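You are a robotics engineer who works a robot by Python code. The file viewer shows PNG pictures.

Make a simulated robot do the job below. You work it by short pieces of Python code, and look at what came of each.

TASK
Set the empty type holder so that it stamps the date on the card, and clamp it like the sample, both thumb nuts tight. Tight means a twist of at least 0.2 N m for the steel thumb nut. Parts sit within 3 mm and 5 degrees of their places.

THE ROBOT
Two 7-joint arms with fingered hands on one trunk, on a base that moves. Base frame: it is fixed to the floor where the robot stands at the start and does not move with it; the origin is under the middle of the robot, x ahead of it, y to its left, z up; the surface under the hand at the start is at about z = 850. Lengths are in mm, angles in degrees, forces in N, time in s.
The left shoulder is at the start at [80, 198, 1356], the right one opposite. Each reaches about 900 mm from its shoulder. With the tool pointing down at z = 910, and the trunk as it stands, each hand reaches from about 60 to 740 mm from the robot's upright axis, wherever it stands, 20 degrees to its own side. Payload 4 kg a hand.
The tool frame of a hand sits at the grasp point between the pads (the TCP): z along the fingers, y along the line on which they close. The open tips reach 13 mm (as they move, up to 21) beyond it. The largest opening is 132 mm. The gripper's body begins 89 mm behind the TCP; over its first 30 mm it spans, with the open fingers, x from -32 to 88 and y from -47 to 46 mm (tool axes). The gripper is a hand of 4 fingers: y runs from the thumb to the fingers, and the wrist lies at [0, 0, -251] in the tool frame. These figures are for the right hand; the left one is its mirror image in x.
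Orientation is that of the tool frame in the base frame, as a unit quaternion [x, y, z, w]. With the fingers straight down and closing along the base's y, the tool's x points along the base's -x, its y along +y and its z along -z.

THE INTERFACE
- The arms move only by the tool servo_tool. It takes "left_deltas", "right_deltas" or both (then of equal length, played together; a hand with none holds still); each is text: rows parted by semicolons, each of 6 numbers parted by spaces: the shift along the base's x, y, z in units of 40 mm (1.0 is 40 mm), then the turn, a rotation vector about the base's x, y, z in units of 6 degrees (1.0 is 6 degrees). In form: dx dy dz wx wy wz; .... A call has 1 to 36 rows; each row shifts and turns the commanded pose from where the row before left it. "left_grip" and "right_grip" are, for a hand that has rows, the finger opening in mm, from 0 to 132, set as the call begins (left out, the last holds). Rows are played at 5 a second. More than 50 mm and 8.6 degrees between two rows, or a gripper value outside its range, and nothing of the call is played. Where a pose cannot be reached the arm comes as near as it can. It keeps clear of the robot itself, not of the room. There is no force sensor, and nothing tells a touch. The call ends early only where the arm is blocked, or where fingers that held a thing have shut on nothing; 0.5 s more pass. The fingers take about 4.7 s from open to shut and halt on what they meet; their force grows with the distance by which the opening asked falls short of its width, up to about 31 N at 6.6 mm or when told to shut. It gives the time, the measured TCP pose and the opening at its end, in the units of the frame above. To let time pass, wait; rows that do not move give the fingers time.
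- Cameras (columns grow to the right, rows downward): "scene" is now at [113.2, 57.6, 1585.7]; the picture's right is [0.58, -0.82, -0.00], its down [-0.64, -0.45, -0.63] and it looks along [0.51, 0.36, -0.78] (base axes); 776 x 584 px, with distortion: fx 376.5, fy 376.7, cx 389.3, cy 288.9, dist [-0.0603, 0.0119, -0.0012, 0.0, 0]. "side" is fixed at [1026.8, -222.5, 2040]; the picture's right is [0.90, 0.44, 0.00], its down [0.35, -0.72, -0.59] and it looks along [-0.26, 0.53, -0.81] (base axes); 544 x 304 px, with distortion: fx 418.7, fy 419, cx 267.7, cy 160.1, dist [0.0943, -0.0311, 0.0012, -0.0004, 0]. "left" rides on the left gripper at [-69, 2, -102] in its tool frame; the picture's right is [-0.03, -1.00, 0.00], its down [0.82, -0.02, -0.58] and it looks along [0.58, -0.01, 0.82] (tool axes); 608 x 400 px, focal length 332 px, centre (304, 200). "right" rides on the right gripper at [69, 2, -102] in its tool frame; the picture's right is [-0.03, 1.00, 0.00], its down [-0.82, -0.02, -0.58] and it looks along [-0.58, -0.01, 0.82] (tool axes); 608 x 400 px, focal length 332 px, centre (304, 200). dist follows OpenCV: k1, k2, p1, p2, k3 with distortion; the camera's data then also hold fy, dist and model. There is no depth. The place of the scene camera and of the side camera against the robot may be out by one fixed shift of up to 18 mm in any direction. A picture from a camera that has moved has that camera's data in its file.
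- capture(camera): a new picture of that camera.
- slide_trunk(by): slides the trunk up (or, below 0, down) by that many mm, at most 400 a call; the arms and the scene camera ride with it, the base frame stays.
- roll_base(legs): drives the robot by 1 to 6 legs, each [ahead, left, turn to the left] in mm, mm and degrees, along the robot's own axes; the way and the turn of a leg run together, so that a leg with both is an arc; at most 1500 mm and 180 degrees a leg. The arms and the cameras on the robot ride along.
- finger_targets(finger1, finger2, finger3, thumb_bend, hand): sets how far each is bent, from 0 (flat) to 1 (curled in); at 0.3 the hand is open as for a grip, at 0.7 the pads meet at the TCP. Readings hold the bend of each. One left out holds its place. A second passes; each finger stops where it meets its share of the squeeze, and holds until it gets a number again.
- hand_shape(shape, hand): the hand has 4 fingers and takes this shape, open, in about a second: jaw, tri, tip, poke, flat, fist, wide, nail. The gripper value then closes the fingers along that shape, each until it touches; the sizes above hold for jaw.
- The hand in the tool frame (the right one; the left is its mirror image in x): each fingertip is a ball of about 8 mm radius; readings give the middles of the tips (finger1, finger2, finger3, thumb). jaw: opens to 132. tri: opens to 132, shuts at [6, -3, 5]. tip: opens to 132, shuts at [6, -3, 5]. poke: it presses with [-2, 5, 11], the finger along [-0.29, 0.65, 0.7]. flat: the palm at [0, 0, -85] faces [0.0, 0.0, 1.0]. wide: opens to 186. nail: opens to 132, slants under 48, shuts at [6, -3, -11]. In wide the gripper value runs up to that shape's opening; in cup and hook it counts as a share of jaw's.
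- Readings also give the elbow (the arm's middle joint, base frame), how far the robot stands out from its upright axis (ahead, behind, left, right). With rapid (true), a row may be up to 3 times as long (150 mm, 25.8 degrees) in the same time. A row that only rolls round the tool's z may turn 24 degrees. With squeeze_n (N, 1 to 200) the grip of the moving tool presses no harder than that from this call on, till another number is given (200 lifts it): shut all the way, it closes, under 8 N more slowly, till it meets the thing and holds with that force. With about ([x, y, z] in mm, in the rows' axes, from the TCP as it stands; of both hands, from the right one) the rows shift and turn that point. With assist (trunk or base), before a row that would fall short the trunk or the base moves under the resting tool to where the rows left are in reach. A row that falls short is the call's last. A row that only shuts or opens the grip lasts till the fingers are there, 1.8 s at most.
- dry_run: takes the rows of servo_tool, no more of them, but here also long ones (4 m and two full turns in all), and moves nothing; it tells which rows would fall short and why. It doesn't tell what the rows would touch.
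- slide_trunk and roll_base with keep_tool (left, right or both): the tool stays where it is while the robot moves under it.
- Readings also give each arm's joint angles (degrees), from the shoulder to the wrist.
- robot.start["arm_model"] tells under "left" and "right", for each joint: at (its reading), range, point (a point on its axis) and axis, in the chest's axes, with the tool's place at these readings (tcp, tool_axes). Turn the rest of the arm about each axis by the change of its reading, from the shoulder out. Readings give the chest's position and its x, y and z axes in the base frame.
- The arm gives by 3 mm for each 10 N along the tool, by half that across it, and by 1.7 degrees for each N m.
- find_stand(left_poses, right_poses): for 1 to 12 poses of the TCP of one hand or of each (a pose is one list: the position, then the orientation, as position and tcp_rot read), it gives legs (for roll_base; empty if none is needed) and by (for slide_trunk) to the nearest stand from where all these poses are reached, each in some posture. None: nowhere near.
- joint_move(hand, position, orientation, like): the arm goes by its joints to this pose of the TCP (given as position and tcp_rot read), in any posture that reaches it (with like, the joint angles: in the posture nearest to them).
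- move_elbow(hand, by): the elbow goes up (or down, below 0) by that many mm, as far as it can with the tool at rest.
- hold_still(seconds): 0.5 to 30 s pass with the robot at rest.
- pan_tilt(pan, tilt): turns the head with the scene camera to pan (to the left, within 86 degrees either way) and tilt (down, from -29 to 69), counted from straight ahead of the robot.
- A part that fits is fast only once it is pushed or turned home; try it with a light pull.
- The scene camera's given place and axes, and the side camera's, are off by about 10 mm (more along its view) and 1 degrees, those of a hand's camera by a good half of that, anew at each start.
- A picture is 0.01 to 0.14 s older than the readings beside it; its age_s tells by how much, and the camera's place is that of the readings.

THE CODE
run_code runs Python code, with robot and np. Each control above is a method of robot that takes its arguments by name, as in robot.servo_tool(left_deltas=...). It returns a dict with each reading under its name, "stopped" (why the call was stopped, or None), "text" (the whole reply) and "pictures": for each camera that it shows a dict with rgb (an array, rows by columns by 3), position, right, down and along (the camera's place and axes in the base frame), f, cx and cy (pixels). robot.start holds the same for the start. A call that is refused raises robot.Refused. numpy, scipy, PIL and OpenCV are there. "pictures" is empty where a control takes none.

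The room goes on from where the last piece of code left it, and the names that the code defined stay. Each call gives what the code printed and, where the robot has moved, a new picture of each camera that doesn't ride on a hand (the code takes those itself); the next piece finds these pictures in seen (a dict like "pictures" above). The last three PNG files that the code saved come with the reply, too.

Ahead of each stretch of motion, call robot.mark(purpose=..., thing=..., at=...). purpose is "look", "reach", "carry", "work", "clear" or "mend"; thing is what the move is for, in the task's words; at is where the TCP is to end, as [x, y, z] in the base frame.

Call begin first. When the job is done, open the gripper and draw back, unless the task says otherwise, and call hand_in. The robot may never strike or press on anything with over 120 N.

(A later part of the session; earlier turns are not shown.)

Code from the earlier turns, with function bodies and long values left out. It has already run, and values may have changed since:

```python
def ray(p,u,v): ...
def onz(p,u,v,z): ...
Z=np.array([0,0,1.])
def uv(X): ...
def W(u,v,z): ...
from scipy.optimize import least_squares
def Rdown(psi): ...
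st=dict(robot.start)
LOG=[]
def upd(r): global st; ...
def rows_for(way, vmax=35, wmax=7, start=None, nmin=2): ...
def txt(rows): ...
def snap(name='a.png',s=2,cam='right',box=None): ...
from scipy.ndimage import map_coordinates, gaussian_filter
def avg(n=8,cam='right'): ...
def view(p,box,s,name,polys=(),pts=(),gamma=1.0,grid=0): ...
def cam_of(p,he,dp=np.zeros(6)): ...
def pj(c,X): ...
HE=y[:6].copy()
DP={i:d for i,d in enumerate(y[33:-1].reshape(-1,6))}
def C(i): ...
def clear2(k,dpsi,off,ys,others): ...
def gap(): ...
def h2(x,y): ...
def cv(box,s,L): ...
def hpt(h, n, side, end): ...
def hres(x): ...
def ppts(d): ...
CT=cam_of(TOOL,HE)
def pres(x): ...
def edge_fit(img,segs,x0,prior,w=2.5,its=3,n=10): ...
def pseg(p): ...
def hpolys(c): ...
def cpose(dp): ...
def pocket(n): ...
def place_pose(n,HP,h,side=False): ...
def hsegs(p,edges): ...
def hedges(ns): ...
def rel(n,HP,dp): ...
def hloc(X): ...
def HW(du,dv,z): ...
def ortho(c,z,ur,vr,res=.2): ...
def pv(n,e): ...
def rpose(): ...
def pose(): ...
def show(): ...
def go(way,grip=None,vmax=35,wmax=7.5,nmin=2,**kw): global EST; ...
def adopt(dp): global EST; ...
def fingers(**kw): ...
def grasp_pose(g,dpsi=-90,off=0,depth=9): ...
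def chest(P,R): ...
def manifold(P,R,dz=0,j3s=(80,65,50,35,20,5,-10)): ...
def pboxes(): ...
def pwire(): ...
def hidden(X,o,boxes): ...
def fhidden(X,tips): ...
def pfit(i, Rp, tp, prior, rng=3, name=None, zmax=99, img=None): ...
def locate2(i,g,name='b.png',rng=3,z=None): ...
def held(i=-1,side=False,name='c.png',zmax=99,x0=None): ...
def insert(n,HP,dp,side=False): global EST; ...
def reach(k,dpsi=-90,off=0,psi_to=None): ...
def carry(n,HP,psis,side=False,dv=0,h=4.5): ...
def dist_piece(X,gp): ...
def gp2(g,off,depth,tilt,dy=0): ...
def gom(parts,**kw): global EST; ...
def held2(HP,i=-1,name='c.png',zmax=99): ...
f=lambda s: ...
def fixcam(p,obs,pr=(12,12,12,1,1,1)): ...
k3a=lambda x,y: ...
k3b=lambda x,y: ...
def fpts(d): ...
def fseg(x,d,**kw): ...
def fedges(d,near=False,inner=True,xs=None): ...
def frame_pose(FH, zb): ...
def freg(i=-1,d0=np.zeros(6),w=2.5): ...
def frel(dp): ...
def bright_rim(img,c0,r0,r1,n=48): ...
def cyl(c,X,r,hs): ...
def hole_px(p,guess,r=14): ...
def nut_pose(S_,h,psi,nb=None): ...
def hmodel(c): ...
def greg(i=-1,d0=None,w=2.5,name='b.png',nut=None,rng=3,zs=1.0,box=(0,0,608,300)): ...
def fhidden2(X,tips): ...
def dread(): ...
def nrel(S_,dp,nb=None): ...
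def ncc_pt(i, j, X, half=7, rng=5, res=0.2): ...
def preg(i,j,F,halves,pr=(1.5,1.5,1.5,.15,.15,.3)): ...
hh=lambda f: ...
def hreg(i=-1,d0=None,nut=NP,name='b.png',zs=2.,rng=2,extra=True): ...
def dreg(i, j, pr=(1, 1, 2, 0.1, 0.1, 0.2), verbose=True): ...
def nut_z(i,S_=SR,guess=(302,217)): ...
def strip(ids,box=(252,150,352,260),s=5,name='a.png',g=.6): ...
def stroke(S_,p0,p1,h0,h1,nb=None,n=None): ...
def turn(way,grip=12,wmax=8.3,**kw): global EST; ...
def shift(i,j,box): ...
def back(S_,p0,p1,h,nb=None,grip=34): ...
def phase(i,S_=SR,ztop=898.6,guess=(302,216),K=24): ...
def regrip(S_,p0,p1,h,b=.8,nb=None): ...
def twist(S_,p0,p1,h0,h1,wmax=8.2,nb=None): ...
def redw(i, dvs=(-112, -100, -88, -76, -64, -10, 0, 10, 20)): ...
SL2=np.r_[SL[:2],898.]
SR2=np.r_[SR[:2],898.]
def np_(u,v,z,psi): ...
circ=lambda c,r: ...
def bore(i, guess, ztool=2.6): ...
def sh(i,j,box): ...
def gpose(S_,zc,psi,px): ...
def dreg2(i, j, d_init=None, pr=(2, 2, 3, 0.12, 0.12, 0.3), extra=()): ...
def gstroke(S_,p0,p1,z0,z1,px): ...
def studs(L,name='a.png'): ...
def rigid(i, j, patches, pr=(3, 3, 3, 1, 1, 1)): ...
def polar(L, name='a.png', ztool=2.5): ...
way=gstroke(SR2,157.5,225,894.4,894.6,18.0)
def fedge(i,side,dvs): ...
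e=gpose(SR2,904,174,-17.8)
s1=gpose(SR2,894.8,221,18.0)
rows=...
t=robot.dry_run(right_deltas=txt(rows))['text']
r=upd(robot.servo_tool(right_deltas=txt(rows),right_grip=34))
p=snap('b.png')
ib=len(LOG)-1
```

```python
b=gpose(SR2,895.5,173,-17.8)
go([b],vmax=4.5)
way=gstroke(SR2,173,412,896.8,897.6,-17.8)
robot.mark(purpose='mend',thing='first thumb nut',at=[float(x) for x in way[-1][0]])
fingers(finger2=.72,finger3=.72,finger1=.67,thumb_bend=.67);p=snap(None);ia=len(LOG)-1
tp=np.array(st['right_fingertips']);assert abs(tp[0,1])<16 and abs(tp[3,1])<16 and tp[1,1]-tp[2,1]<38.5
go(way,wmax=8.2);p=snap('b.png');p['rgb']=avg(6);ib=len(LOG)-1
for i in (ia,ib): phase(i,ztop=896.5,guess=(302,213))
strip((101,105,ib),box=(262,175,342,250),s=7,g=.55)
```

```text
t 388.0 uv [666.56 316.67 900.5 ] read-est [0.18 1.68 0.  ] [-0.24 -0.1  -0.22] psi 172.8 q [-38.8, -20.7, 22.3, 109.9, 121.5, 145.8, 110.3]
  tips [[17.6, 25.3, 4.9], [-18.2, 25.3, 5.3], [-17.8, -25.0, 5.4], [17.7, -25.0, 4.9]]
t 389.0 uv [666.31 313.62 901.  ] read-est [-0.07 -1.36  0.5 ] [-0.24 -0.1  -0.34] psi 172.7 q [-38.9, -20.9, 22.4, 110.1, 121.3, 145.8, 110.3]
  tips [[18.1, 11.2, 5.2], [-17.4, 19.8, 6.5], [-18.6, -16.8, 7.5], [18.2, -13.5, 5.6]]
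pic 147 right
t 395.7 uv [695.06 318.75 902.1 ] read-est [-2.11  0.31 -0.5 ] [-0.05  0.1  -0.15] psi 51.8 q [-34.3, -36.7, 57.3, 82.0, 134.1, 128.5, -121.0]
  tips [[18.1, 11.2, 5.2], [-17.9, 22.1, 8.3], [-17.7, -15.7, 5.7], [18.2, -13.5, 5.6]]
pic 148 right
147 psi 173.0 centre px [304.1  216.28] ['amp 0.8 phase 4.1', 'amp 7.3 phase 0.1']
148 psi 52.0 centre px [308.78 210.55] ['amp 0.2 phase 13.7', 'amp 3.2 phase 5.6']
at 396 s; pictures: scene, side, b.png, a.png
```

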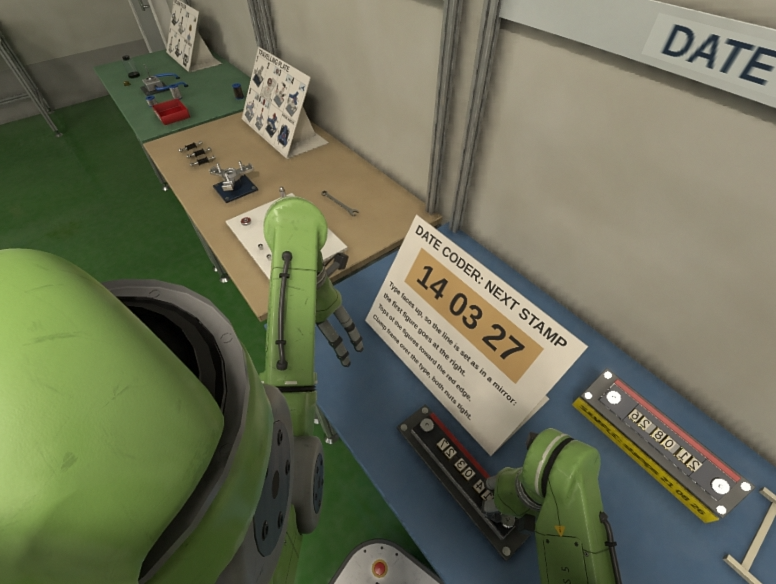

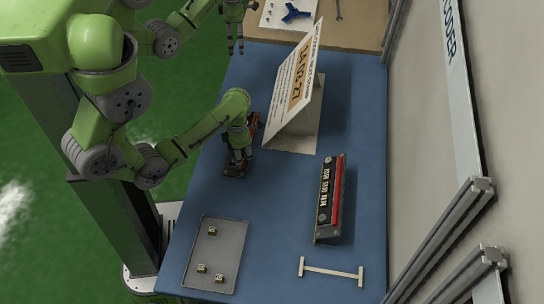

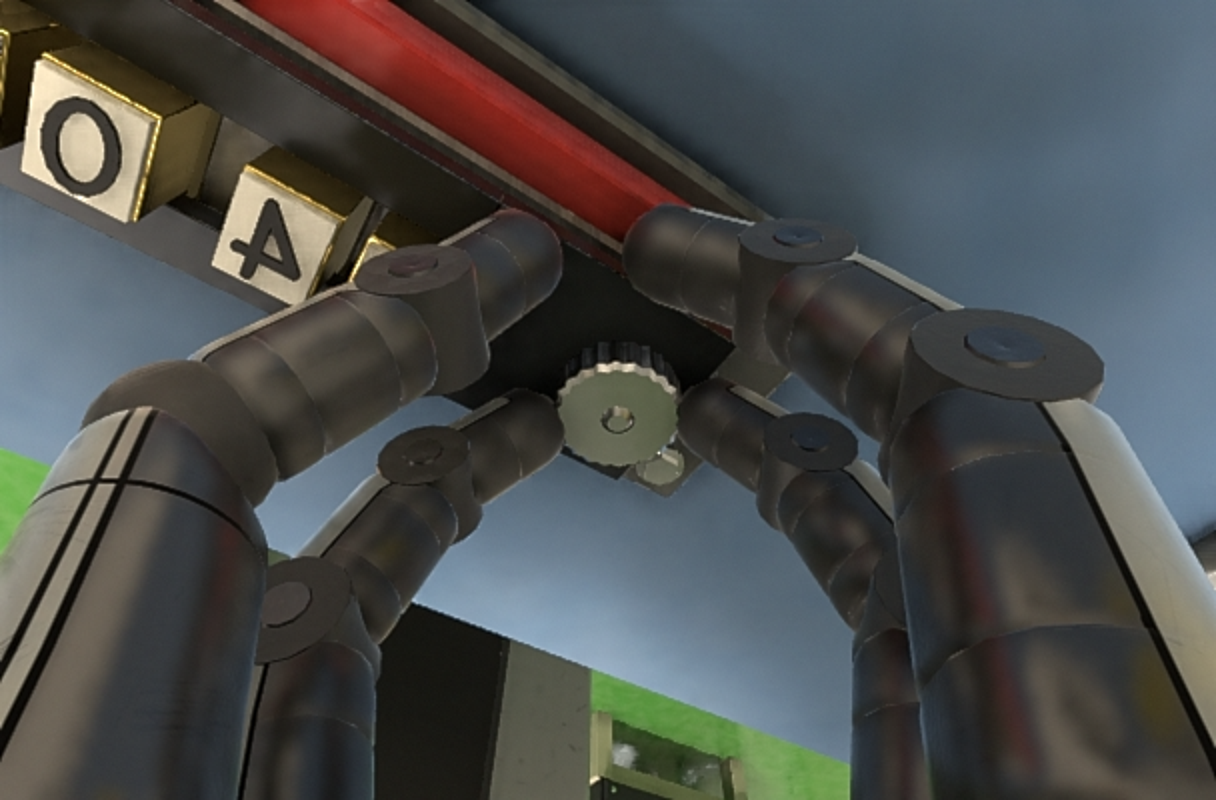

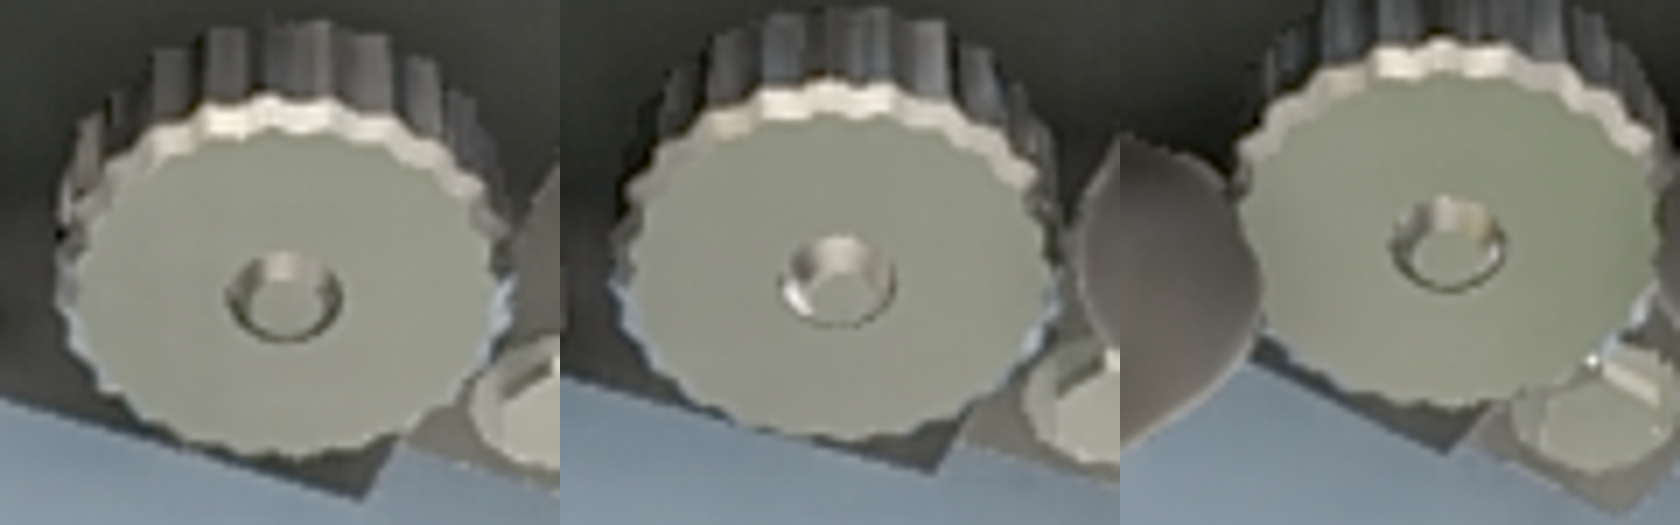

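```python
e=gpose(SL2,909,400,18.0)
robot.mark(purpose='reach',thing='second thumb nut',at=[float(x) for x in gpose(SL2,898,400,18.0)[0]])
fingers(finger2=.57,finger3=.6)
P0,R0_=pose()
rows=[np.r_[0,0,4/40,0,0,-3/6],np.r_[0,0,7/40,0,0,-3/6]]+rows_for([(P0+19*Z+W(-1,12,0),Rdown(404)),(P0*.15+e[0]*.85+9*Z,Rdown(400)),e],26,7,start=(P0+11*Z,Rdown(406)))
t=robot.dry_run(right_deltas=txt(rows))['text'];assert 'every row is in reach' in t,t
r=upd(robot.servo_tool(right_deltas=txt(rows),right_grip=37.5))
if not r.get('stopped'): EST=e
show();p=snap('b.png');p['rgb']=avg(6);ib=len(LOG)-1
view(p,(247,65,347,165),9,'a.png',gamma=.55,polys=cyl(C(ib),SL2,12.5,[-1.4])+cyl(C(ib),SL2,3.2,[-2.7]))
```

```text
t 396.7 uv [697.32 319.04 902.5 ] read-est [ 0.15  0.59 -0.1 ] [ 0.    0.26 -0.05] psi 52.0 q [-34.2, -36.7, 57.4, 81.9, 134.1, 128.6, -121.1]
  tips [[18.1, 11.2, 5.2], [-18.0, 29.7, 5.5], [-18.3, -24.9, 5.1], [18.2, -13.5, 5.6]]
t 399.4 uv [663.37 512.96 911.8 ] read-est [-1.7   2.75 -2.2 ] [-0.29  0.14 -0.01] psi 40.0 q [-53.1, 0.8, 43.2, 57.6, 135.0, 127.2, -89.6]
  tips [[18.6, 25.7, 5.9], [-17.6, 27.3, 5.6], [-18.0, -26.9, 4.6], [17.8, -27.7, 5.1]]
pic 149 right
at 399 s; pictures: scene, side, b.png, a.png
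```

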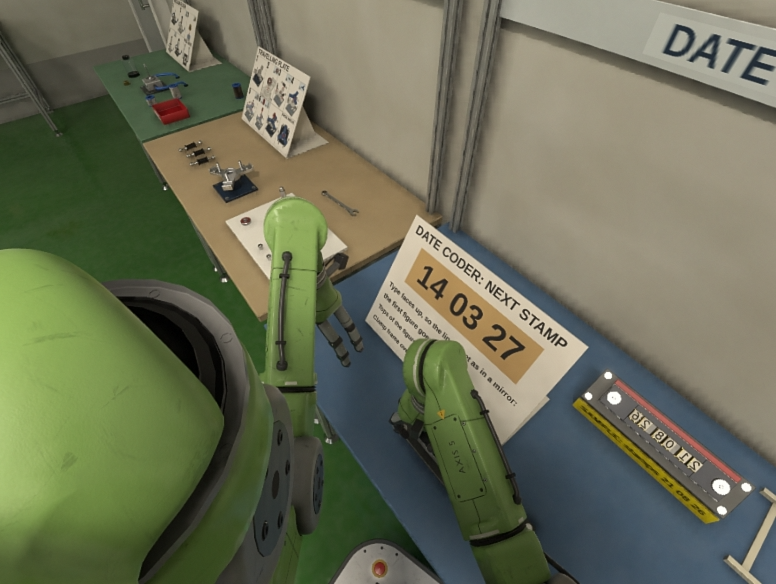

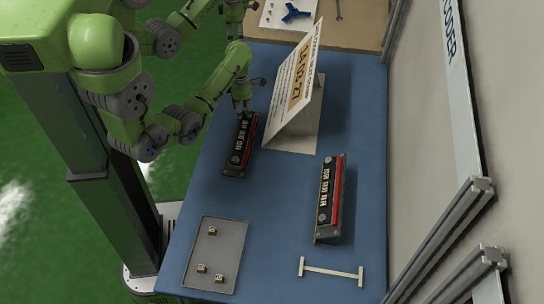

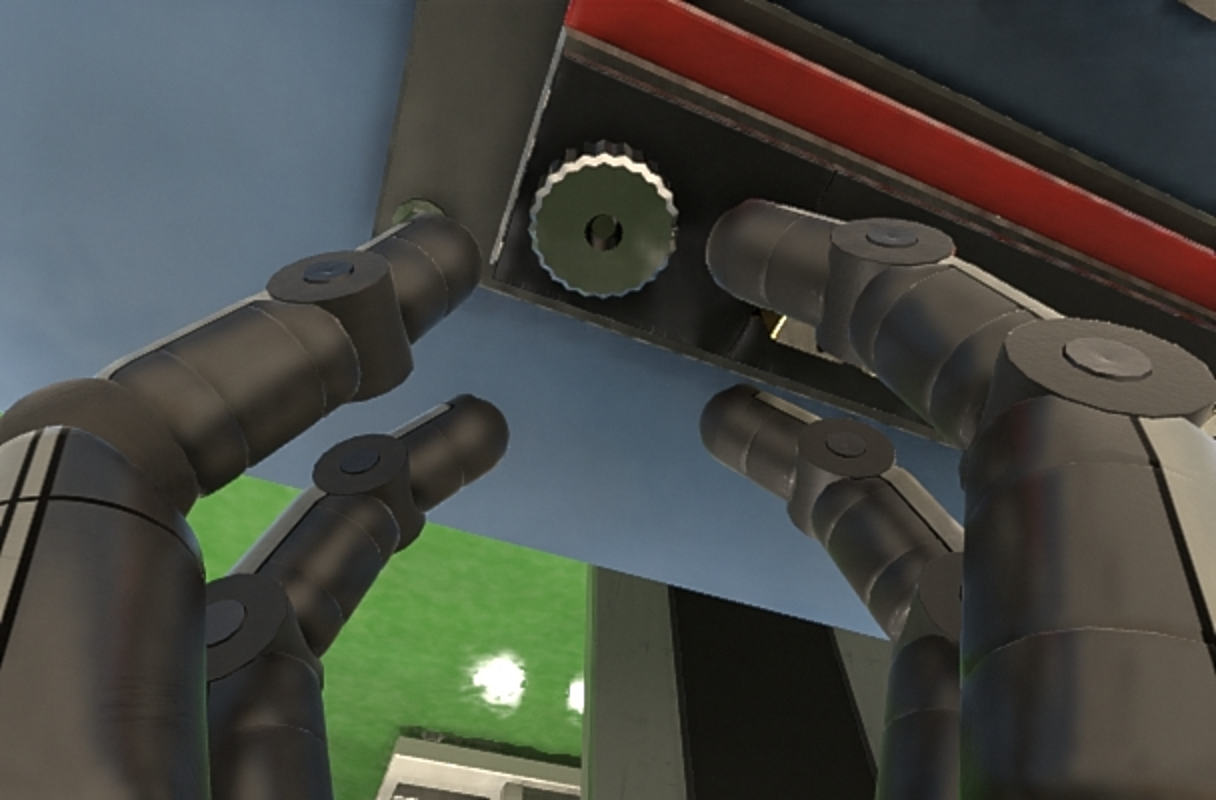

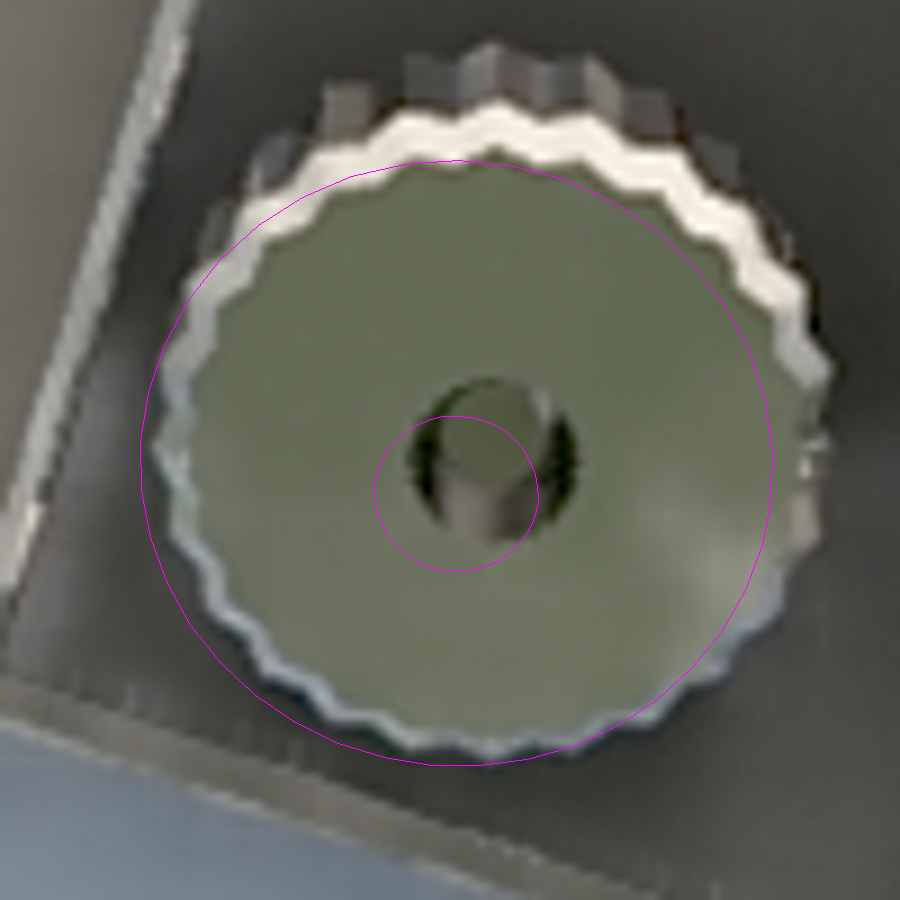

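```python
dp=np.r_[0,0,-1.8,0,0,0];X=onz(cam_of(LOG[149],HE,dp),*cv((247,65),9,[(492,461)])[0],900.7);dp[:2]+=(SL2-X)[:2];print(uv(dp[:3]));adopt(dp)
zt=900.7
go([gpose(SL2,904,400,18.),gpose(SL2,zt-2.3,400,18.)],grip=34,vmax=4);p=snap(None);p['rgb']=avg(4);i0=len(LOG)-1
bore(i0,(297,132.5))
r=turn(gstroke(SL2,400,168,zt-2.6,zt-3.3,18.),grip=0,wmax=8.3)
p=snap('b.png');p['rgb']=avg(6);i1=len(LOG)-1
bore(i1,(297,132.5))
strip([i0,i1],box=(235,70,360,190),s=6,g=.6)
```

```text
[-2.47  0.53 -1.8 ]
t 400.9 uv [668.39 510.15 903.6 ] read-est [ 3.32 -0.05  0.2 ] [-0.12  0.32 -0.01] psi 40.0 q [-52.7, 1.3, 41.7, 57.4, 136.2, 125.2, -88.8]
  tips [[18.8, 26.1, 4.5], [-17.6, 24.8, 5.2], [-18.4, -24.1, 5.1], [18.0, -25.5, 4.7]]
pic 150 right
150 bore px [296.42 133.57] stud over nut -2.80
t 408.7 uv [697.74 510.53 903.  ] read-est [0.34 1.51 0.6 ] [-0.23  0.02 -0.52] psi 167.5 q [-49.2, 14.5, 15.6, 74.7, 131.4, 132.5, 135.6]
  tips [[17.5, 17.5, 4.3], [-17.6, 4.6, 2.8], [-17.6, -3.4, 2.2], [18.0, -17.4, 3.9]]
pic 151 right
151 bore px [296.09 137.8 ] stud over nut -2.28
at 409 s; pictures: scene, side, b.png, a.png
```

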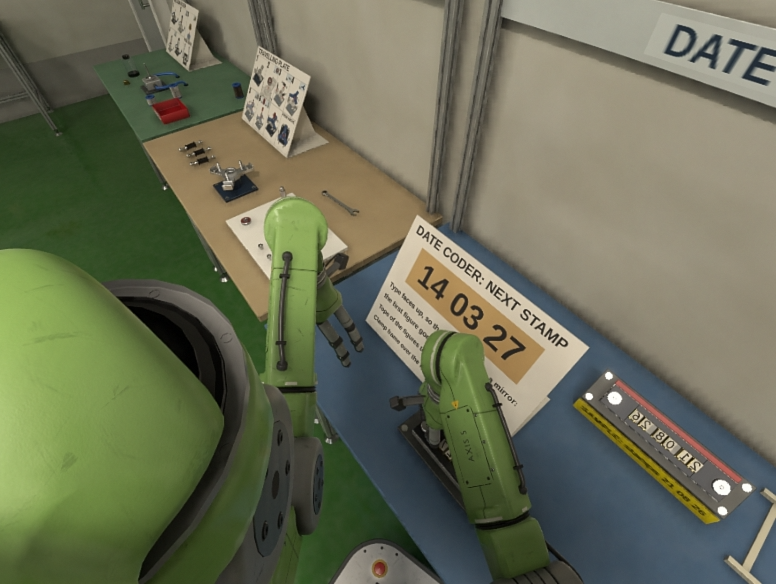

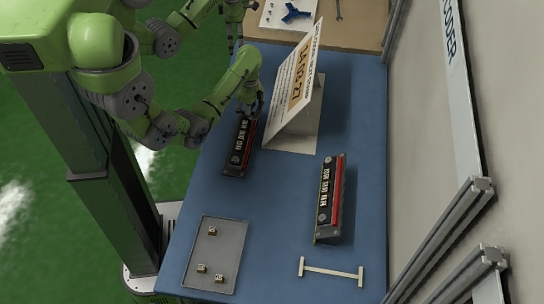

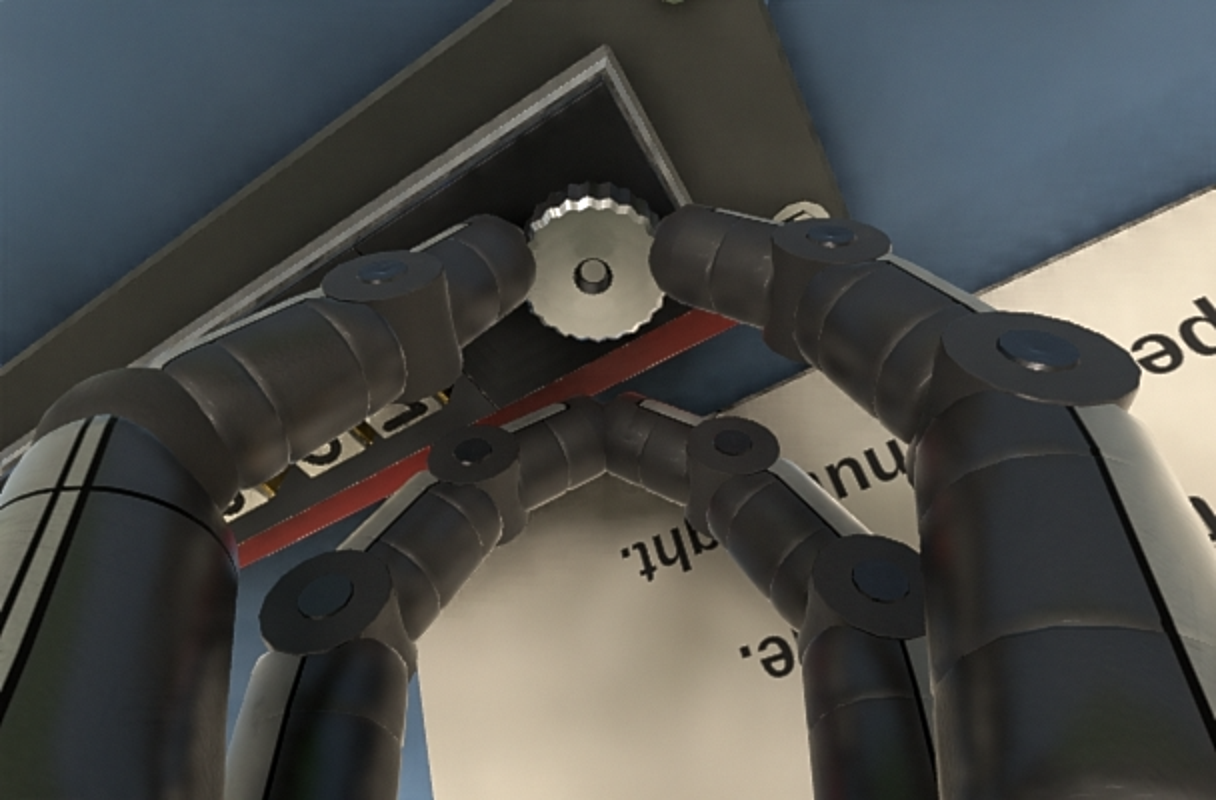

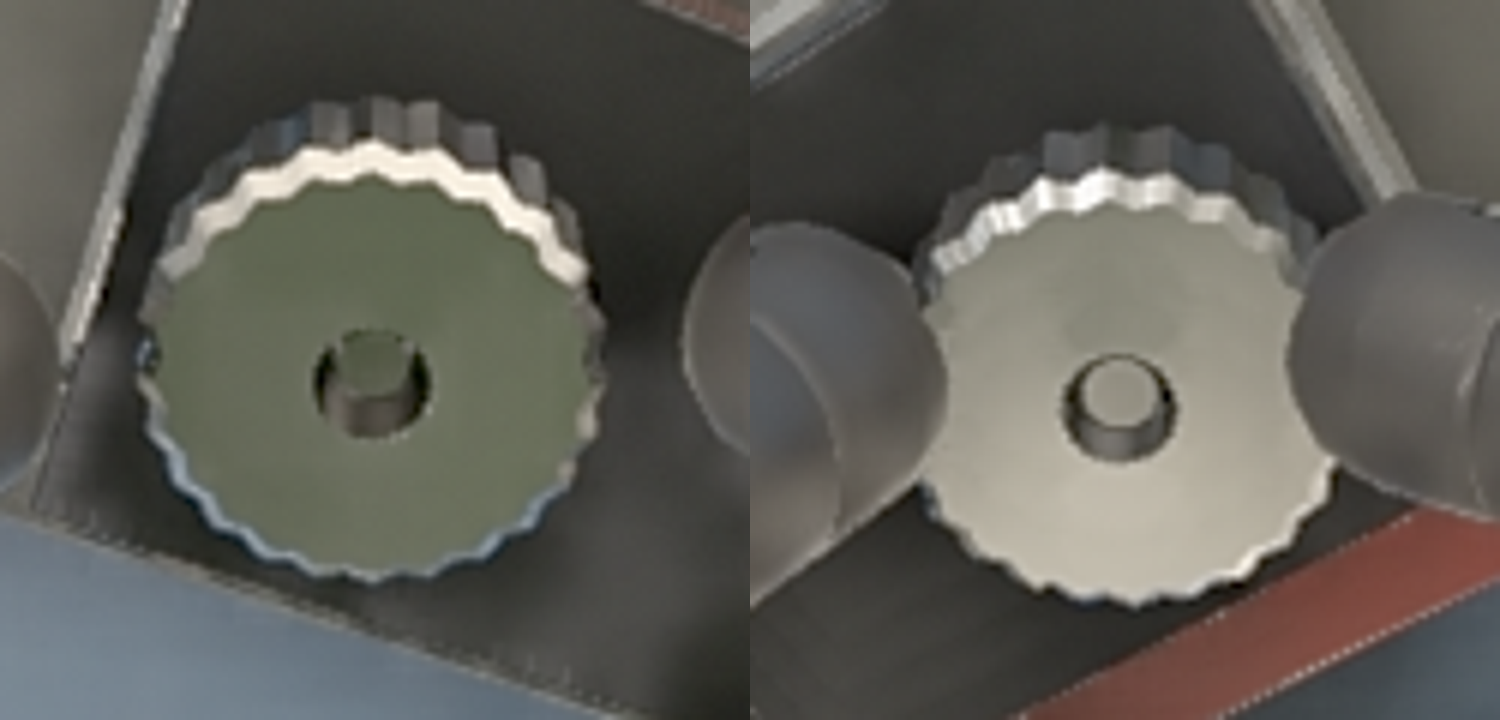

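```python
def rewind(S_,p0,p1,z0,z1,look=True):
    global EST
    robot.mark(purpose='reach',thing='thumb nut',at=[float(x) for x in gpose(S_,z1,p1,18.)[0]])
    s1=gpose(S_,z0+.4,p0+4,18.);rows=rows_for([s1],5,2,nmin=2)+[np.zeros(6)]
    n=int(abs(p1-p0-4)/8.3)+1
    way=[gpose(S_,z0+(z1-z0)*f+3*min(1,6*f,6*(1-f)),p0+4+(p1-p0-4)*f,18.) for f in np.linspace(0,1,n+1)[1:]]
    r=upd(robot.servo_tool(right_deltas=txt(rows),right_grip=34));assert not r.get('stopped');EST=s1
    tp=np.array(st['right_fingertips']);assert tp[0,1]-tp[3,1]>46.5,tp
    p=snap(None);p['rgb']=avg(3)
    go(way,wmax=8.4);p=snap(None);p['rgb']=avg(3);return len(LOG)-2,len(LOG)-1
zt=900.1
ia,ib=rewind(SL2,168,400,897.4,zt-2.2)
bore(ia,(296.5,136));bore(ib,(297,133))
print([pj(C(i),np.r_[SL2[:2],zt]) for i in(ia,ib)])
strip([ia,ib],box=(225,70,370,190),s=6,g=.6)
```

```text
pic 152 right
t 416.4 uv [666.96 509.53 904.2 ] read-est [ 1.89 -0.68  1.3 ] [ 0.07  0.15 -0.12] psi 39.9 q [-52.8, 1.1, 41.6, 58.1, 136.0, 125.4, -88.7]
  tips [[18.1, 24.6, 4.3], [-18.0, 24.5, 5.8], [-17.1, -25.1, 5.0], [18.2, -26.0, 5.2]]
pic 153 right
152 bore px [296.46 135.54] stud over nut 2.58
153 bore px [295.03 130.52] stud over nut -1.32
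[array([[296.79, 132.09]]), array([[296.8 , 131.96]])]
at 416 s; pictures: scene, side, a.png
```

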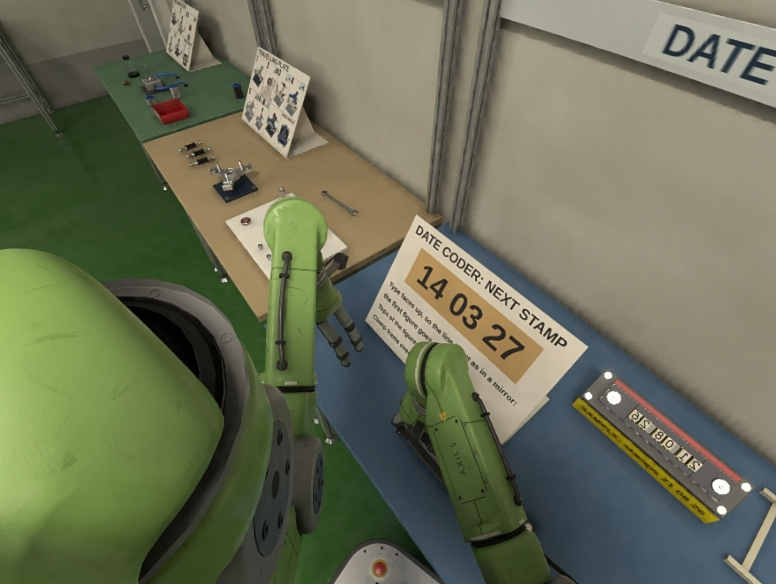

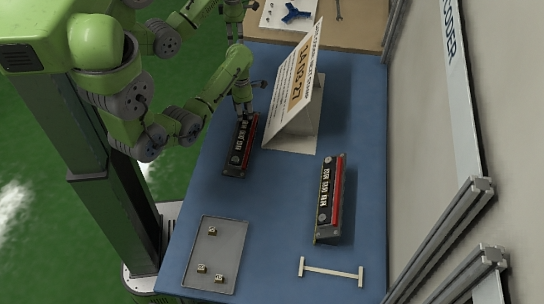

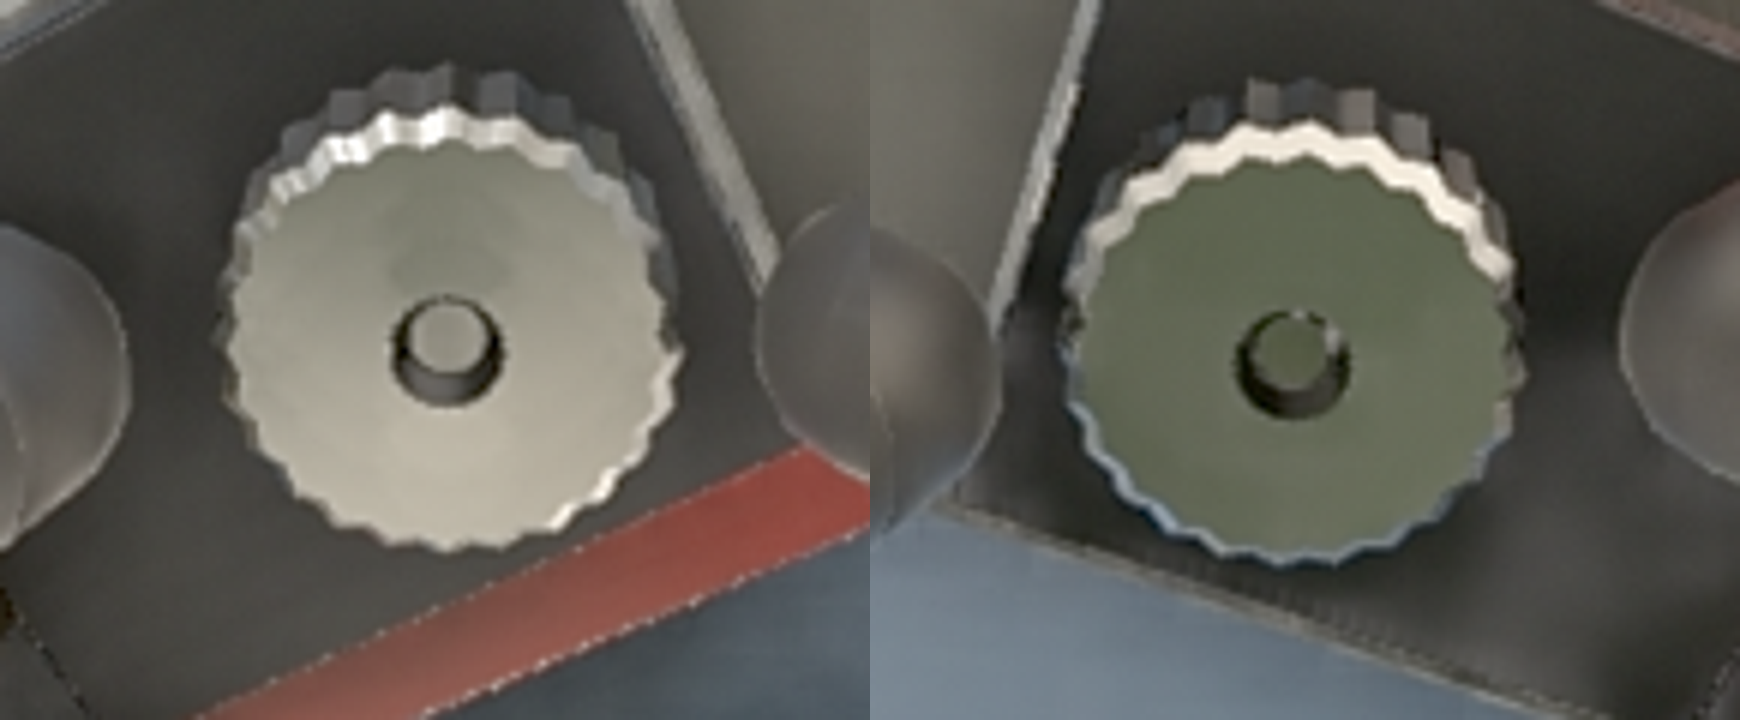

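```python
def recentre(obs,N_,gain=1.):
    s=least_squares(lambda d:np.r_[np.concatenate([pj(cam_of(LOG[i],HE,np.r_[d,0,0,0]),N_)[0]-q for i,q in obs]),d*[.5,.5,1.5]],np.zeros(3));print('offset',uv(s.x),'resid',s.fun[:-3]);adopt(np.r_[s.x*gain,0,0,0])
recentre([(152,(299,128)),(153,(295,130.5))],np.r_[SL2[:2],zt])
def grip_turn(S_,p0,p1,z0,z1,wmax=8.3):
    global EST
    a=gpose(S_,z0,p0,18.);way=gstroke(S_,p0,p1,z0-.2,z1,18.)
    robot.mark(purpose='work',thing='thumb nut',at=[float(x) for x in way[-1][0]])
    rows=rows_for([a],5,2,nmin=1)[:];rows=[np.sum(rows,0)]+[np.zeros(6)]*6
    r=upd(robot.servo_tool(right_deltas=txt(rows),right_grip=0));assert not r.get('stopped');EST=a
    snap(None);tp=np.array(st['right_fingertips']);print(tp.tolist());assert 31<tp[0,1]-tp[3,1]<38
    go(way,wmax=wmax);p=snap('b.png');p['rgb']=avg(4);return len(LOG)-2,len(LOG)-1
ia,ib=grip_turn(SL2,400,168,zt-2.3,zt-3.1)
strip([ia,ib],box=(225,70,370,190),s=6,g=.6)
```

```text
offset [ 0.35 -0.84  0.85] resid [-0.38  1.06 -0.92  0.42]
pic 154 right
[[17.6, 20.6, 4.7], [-18.0, 6.5, 5.5], [-17.3, -8.7, 6.5], [17.8, -22.5, 5.1]]
Traceback (most recent call last):
  File "code151", line 12, in <module>
    ia,ib=grip_turn(SL2,400,168,zt-2.3,zt-3.1)
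          ~~~~~~~~~^^^^^^^^^^^^^^^^^^^^^^^^^^^
  File "code151", line 10, in grip_turn
    snap(None);tp=np.array(st['right_fingertips']);print(tp.tolist());assert 31<tp[0,1]-tp[3,1]<38
                                                                             ^^^^^^^^^^^^^^^^^^^^^
AssertionError
at 418 s; pictures: scene, side
```

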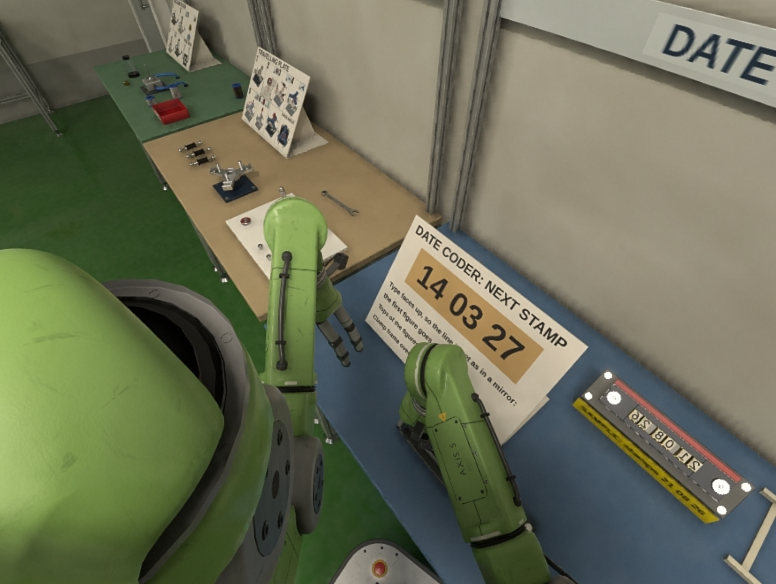

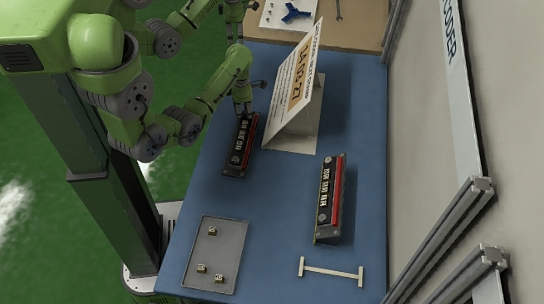

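```python
p=snap('a.png');r=robot.capture(camera='right');print(r['text'][:1500])
```

```text
pic 155 right
taken
at 418 s; pictures: a.png
```

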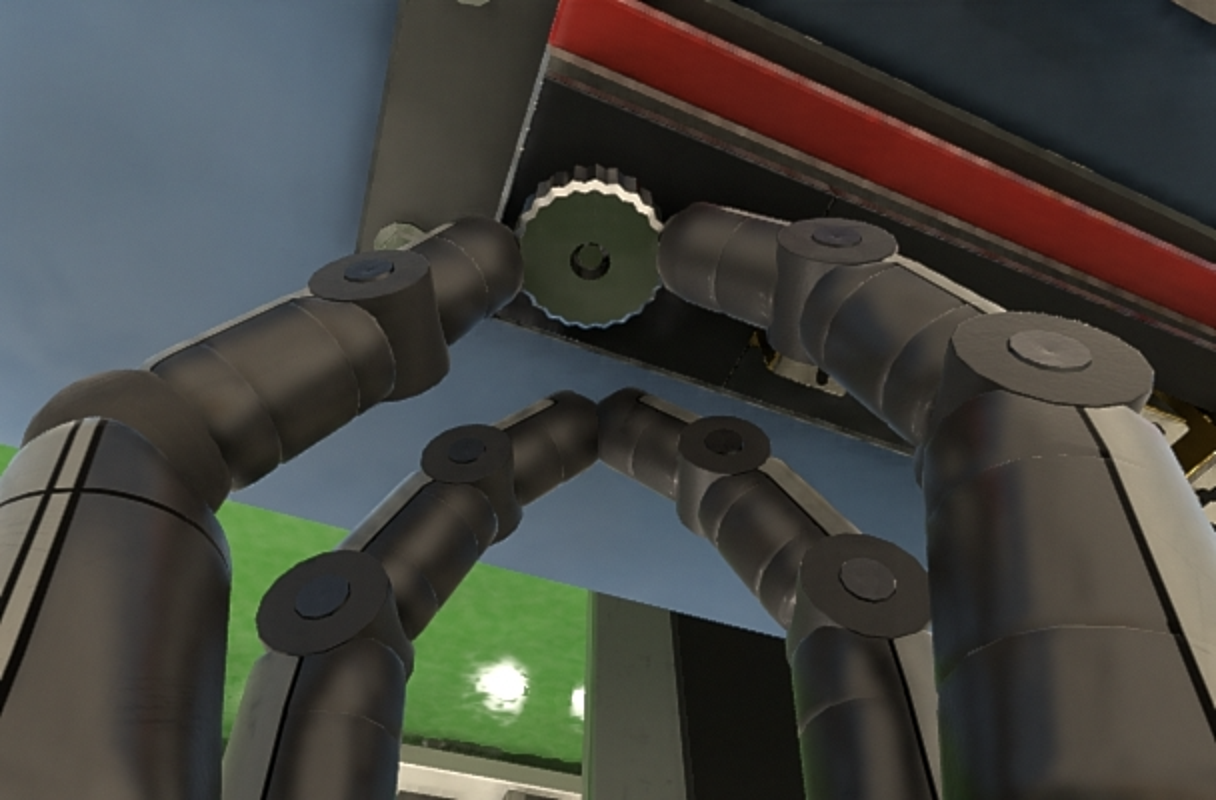

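```python
def grip_turn(S_,p0,p1,z0,z1,wmax=8.3,grip=0,wait=4):
    global EST
    way=gstroke(S_,p0,p1,z0,z1,18.)
    robot.mark(purpose='work',thing='thumb nut',at=[float(x) for x in way[-1][0]])
    rows=[np.zeros(6)]*wait+rows_for(way,35,wmax)
    t=robot.dry_run(right_deltas=txt(rows))['text'];assert 'every row is in reach' in t,t
    r=upd(robot.servo_tool(right_deltas=txt(rows),**({} if grip is None else dict(right_grip=grip))));assert not r.get('stopped');EST=way[-1];show()
    p=snap('b.png');p['rgb']=avg(4);return len(LOG)-1
def ncen(i,guess=(297,132),ztool=2.6,rg=3.6):
    # centre of the nut in the picture, from the edge of its bore
    p=LOG[i];g=gaussian_filter(np.sqrt(p['rgb'].astype(float).clip(0).mean(2)),.5);th=np.radians(np.arange(0,360,8));E_=np.c_[np.cos(th),np.sin(th),0*th]
    r_=ray(CT,*guess);X0=CT['position']+r_*(ztool-CT['position'][2])/r_[2];f=lambda X,r:map_coordinates(g,pj(CT,X+r*E_)[:,::-1].T,order=1)
    best=(-9,X0)
    for stp,R_ in((.3,rg),(.05,.3)):
        X1=best[1]
        for a in np.arange(-R_,R_+.01,stp):
            for b in np.arange(-R_,R_+.01,stp):
                X=X1+[a,b,0];o=f(X,3.6);s_=np.abs(o-f(X,2.95)).mean()-2*np.abs(o-f(X,4.2)).mean()
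                if s_>best[0]: best=(s_,X)
    return pj(CT,best[1])[0]
i2=grip_turn(SL2,400,168,zt-2.3,zt-3.1,grip=None,wait=3)
zt-=.63
ia,ib=rewind(SL2,168,400,zt-2.47,zt-2.3)
for i in(i2,ia,ib): q=ncen(i);bore(i,q)
strip([i2,ia,ib],box=(235,70,360,190),s=5,g=.6)
```

```text
t 425.2 uv [699.25 509.99 901.3 ] read-est [ 1.85  0.97 -0.7 ] [-0.05 -0.46 -0.29] psi 167.7 q [-49.3, 14.5, 15.4, 74.8, 131.1, 132.2, 135.6]
  tips [[17.9, 16.6, 4.1], [-18.9, 3.3, 4.4], [-18.6, -5.6, 4.6], [18.4, -17.3, 4.0]]
pic 156 right
pic 157 right
t 432.8 uv [666.87 511.01 901.8 ] read-est [ 1.8   0.8  -0.37] [ 0.06  0.51 -0.27] psi 39.7 q [-52.7, 1.4, 41.0, 58.3, 136.3, 125.4, -88.6]
  tips [[17.9, 24.8, 4.5], [-18.4, 25.7, 4.7], [-18.6, -23.2, 5.3], [19.6, -24.4, 4.9]]
pic 158 right
156 bore px [295.89 130.27] stud over nut -1.60
157 bore px [296.33 131.49] stud over nut -1.42
158 bore px [297.35 130.49] stud over nut -1.78
at 433 s; pictures: scene, side, b.png, a.png
```

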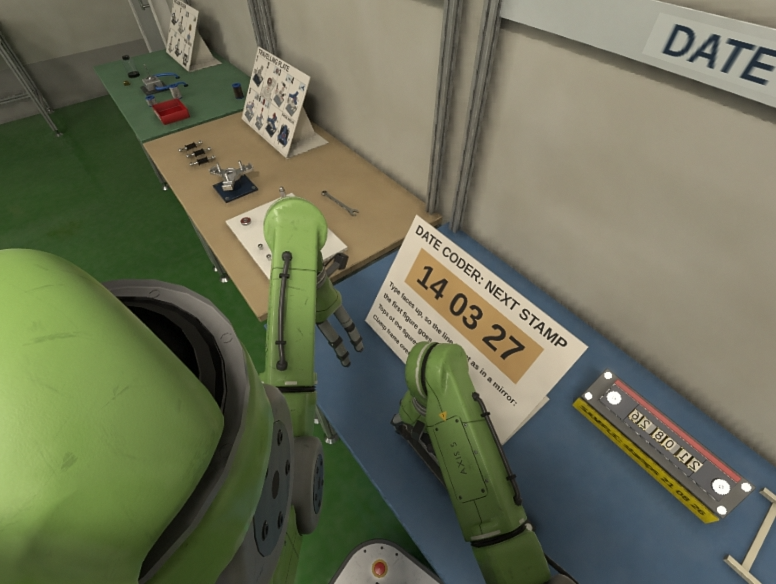

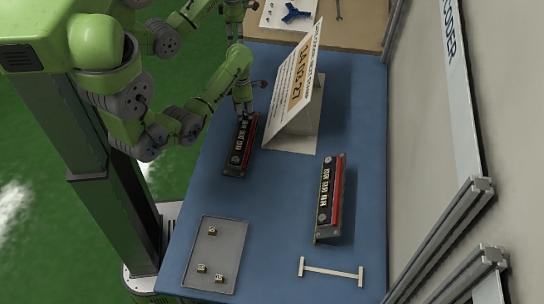

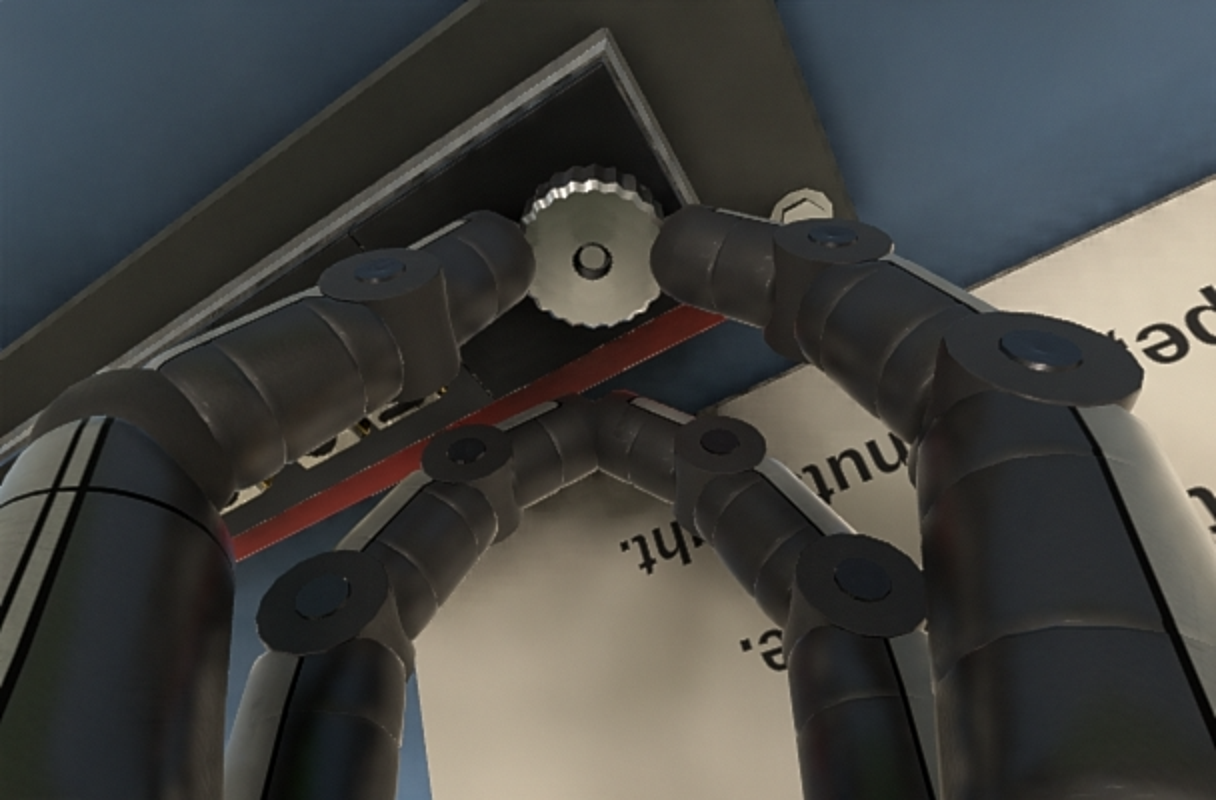

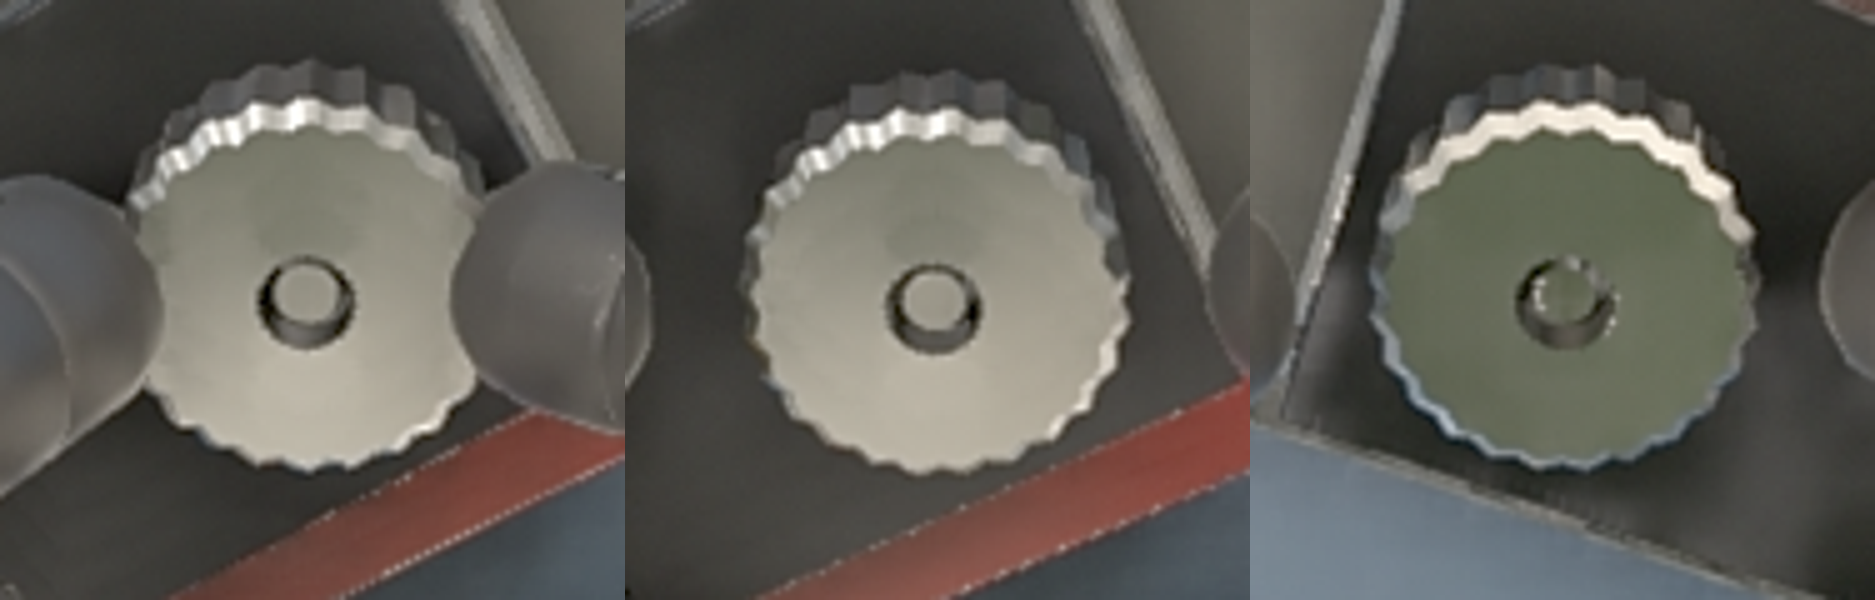

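```python
i2=grip_turn(SL2,400,168,897.15,896.45)
ia,ib=rewind(SL2,168,400,896.45,896.7)
for i in(i2,ia,ib): q=ncen(i);bore(i,q)
assert np.linalg.norm(q-[297,131])<5
i3=grip_turn(SL2,400,168,896.7,896.1)
ia,ib=rewind(SL2,168,400,896.1,896.2)
for i in(i3,ia,ib): q=ncen(i);bore(i,q)
strip([i2,i3,ib],box=(235,70,360,190),s=5,g=.6)
```

```text
t 441.8 uv [698.66 509.74 906.4 ] read-est [1.26 0.72 4.95] [-0.2   0.25 -0.4 ] psi 167.6 q [-49.0, 15.0, 15.6, 74.5, 131.0, 133.5, 134.7]
  tips [[18.1, 14.4, 3.1], [-18.3, 3.5, 4.3], [-18.0, -4.7, 5.1], [18.5, -13.1, 1.8]]
pic 159 right
pic 160 right
t 449.5 uv [666.72 511.57 902.8 ] read-est [1.65 1.37 1.1 ] [ 0.11  0.04 -0.38] psi 39.6 q [-52.9, 1.6, 40.9, 58.2, 135.9, 125.5, -88.2]
  tips [[17.7, 24.8, 6.0], [-17.4, 24.3, 5.2], [-17.5, -24.5, 4.7], [17.9, -25.4, 6.4]]
pic 161 right
159 bore px [295.96 128.21] stud over nut -0.38
160 bore px [297.94 130.17] stud over nut -1.10
161 bore px [299.76 128.71] stud over nut -0.76
t 457.9 uv [697.07 510.   907.5 ] read-est [-0.34  0.97  6.4 ] [-0.34  0.04 -0.74] psi 167.3 q [-49.2, 15.1, 15.5, 74.6, 130.6, 133.6, 135.0]
  tips [[17.9, 14.1, 3.2], [-17.8, 3.5, 4.0], [-18.7, -5.1, 4.1], [18.0, -12.6, 2.6]]
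pic 162 right
pic 163 right
t 465.3 uv [666.91 510.79 903.7 ] read-est [1.84 0.58 2.5 ] [-0.25  0.03 -1.1 ] psi 38.9 q [-52.8, 1.7, 40.7, 58.3, 135.8, 125.7, -87.9]
  tips [[18.4, 25.6, 4.7], [-18.2, 25.2, 4.9], [-18.7, -24.6, 5.0], [18.6, -25.8, 4.9]]
pic 164 right
162 bore px [295.33 127.09] stud over nut 0.40
163 bore px [299.43 130.53] stud over nut -0.32
164 bore px [296.67 128.03] stud over nut 0.42
at 465 s; pictures: scene, side, b.png, a.png
```

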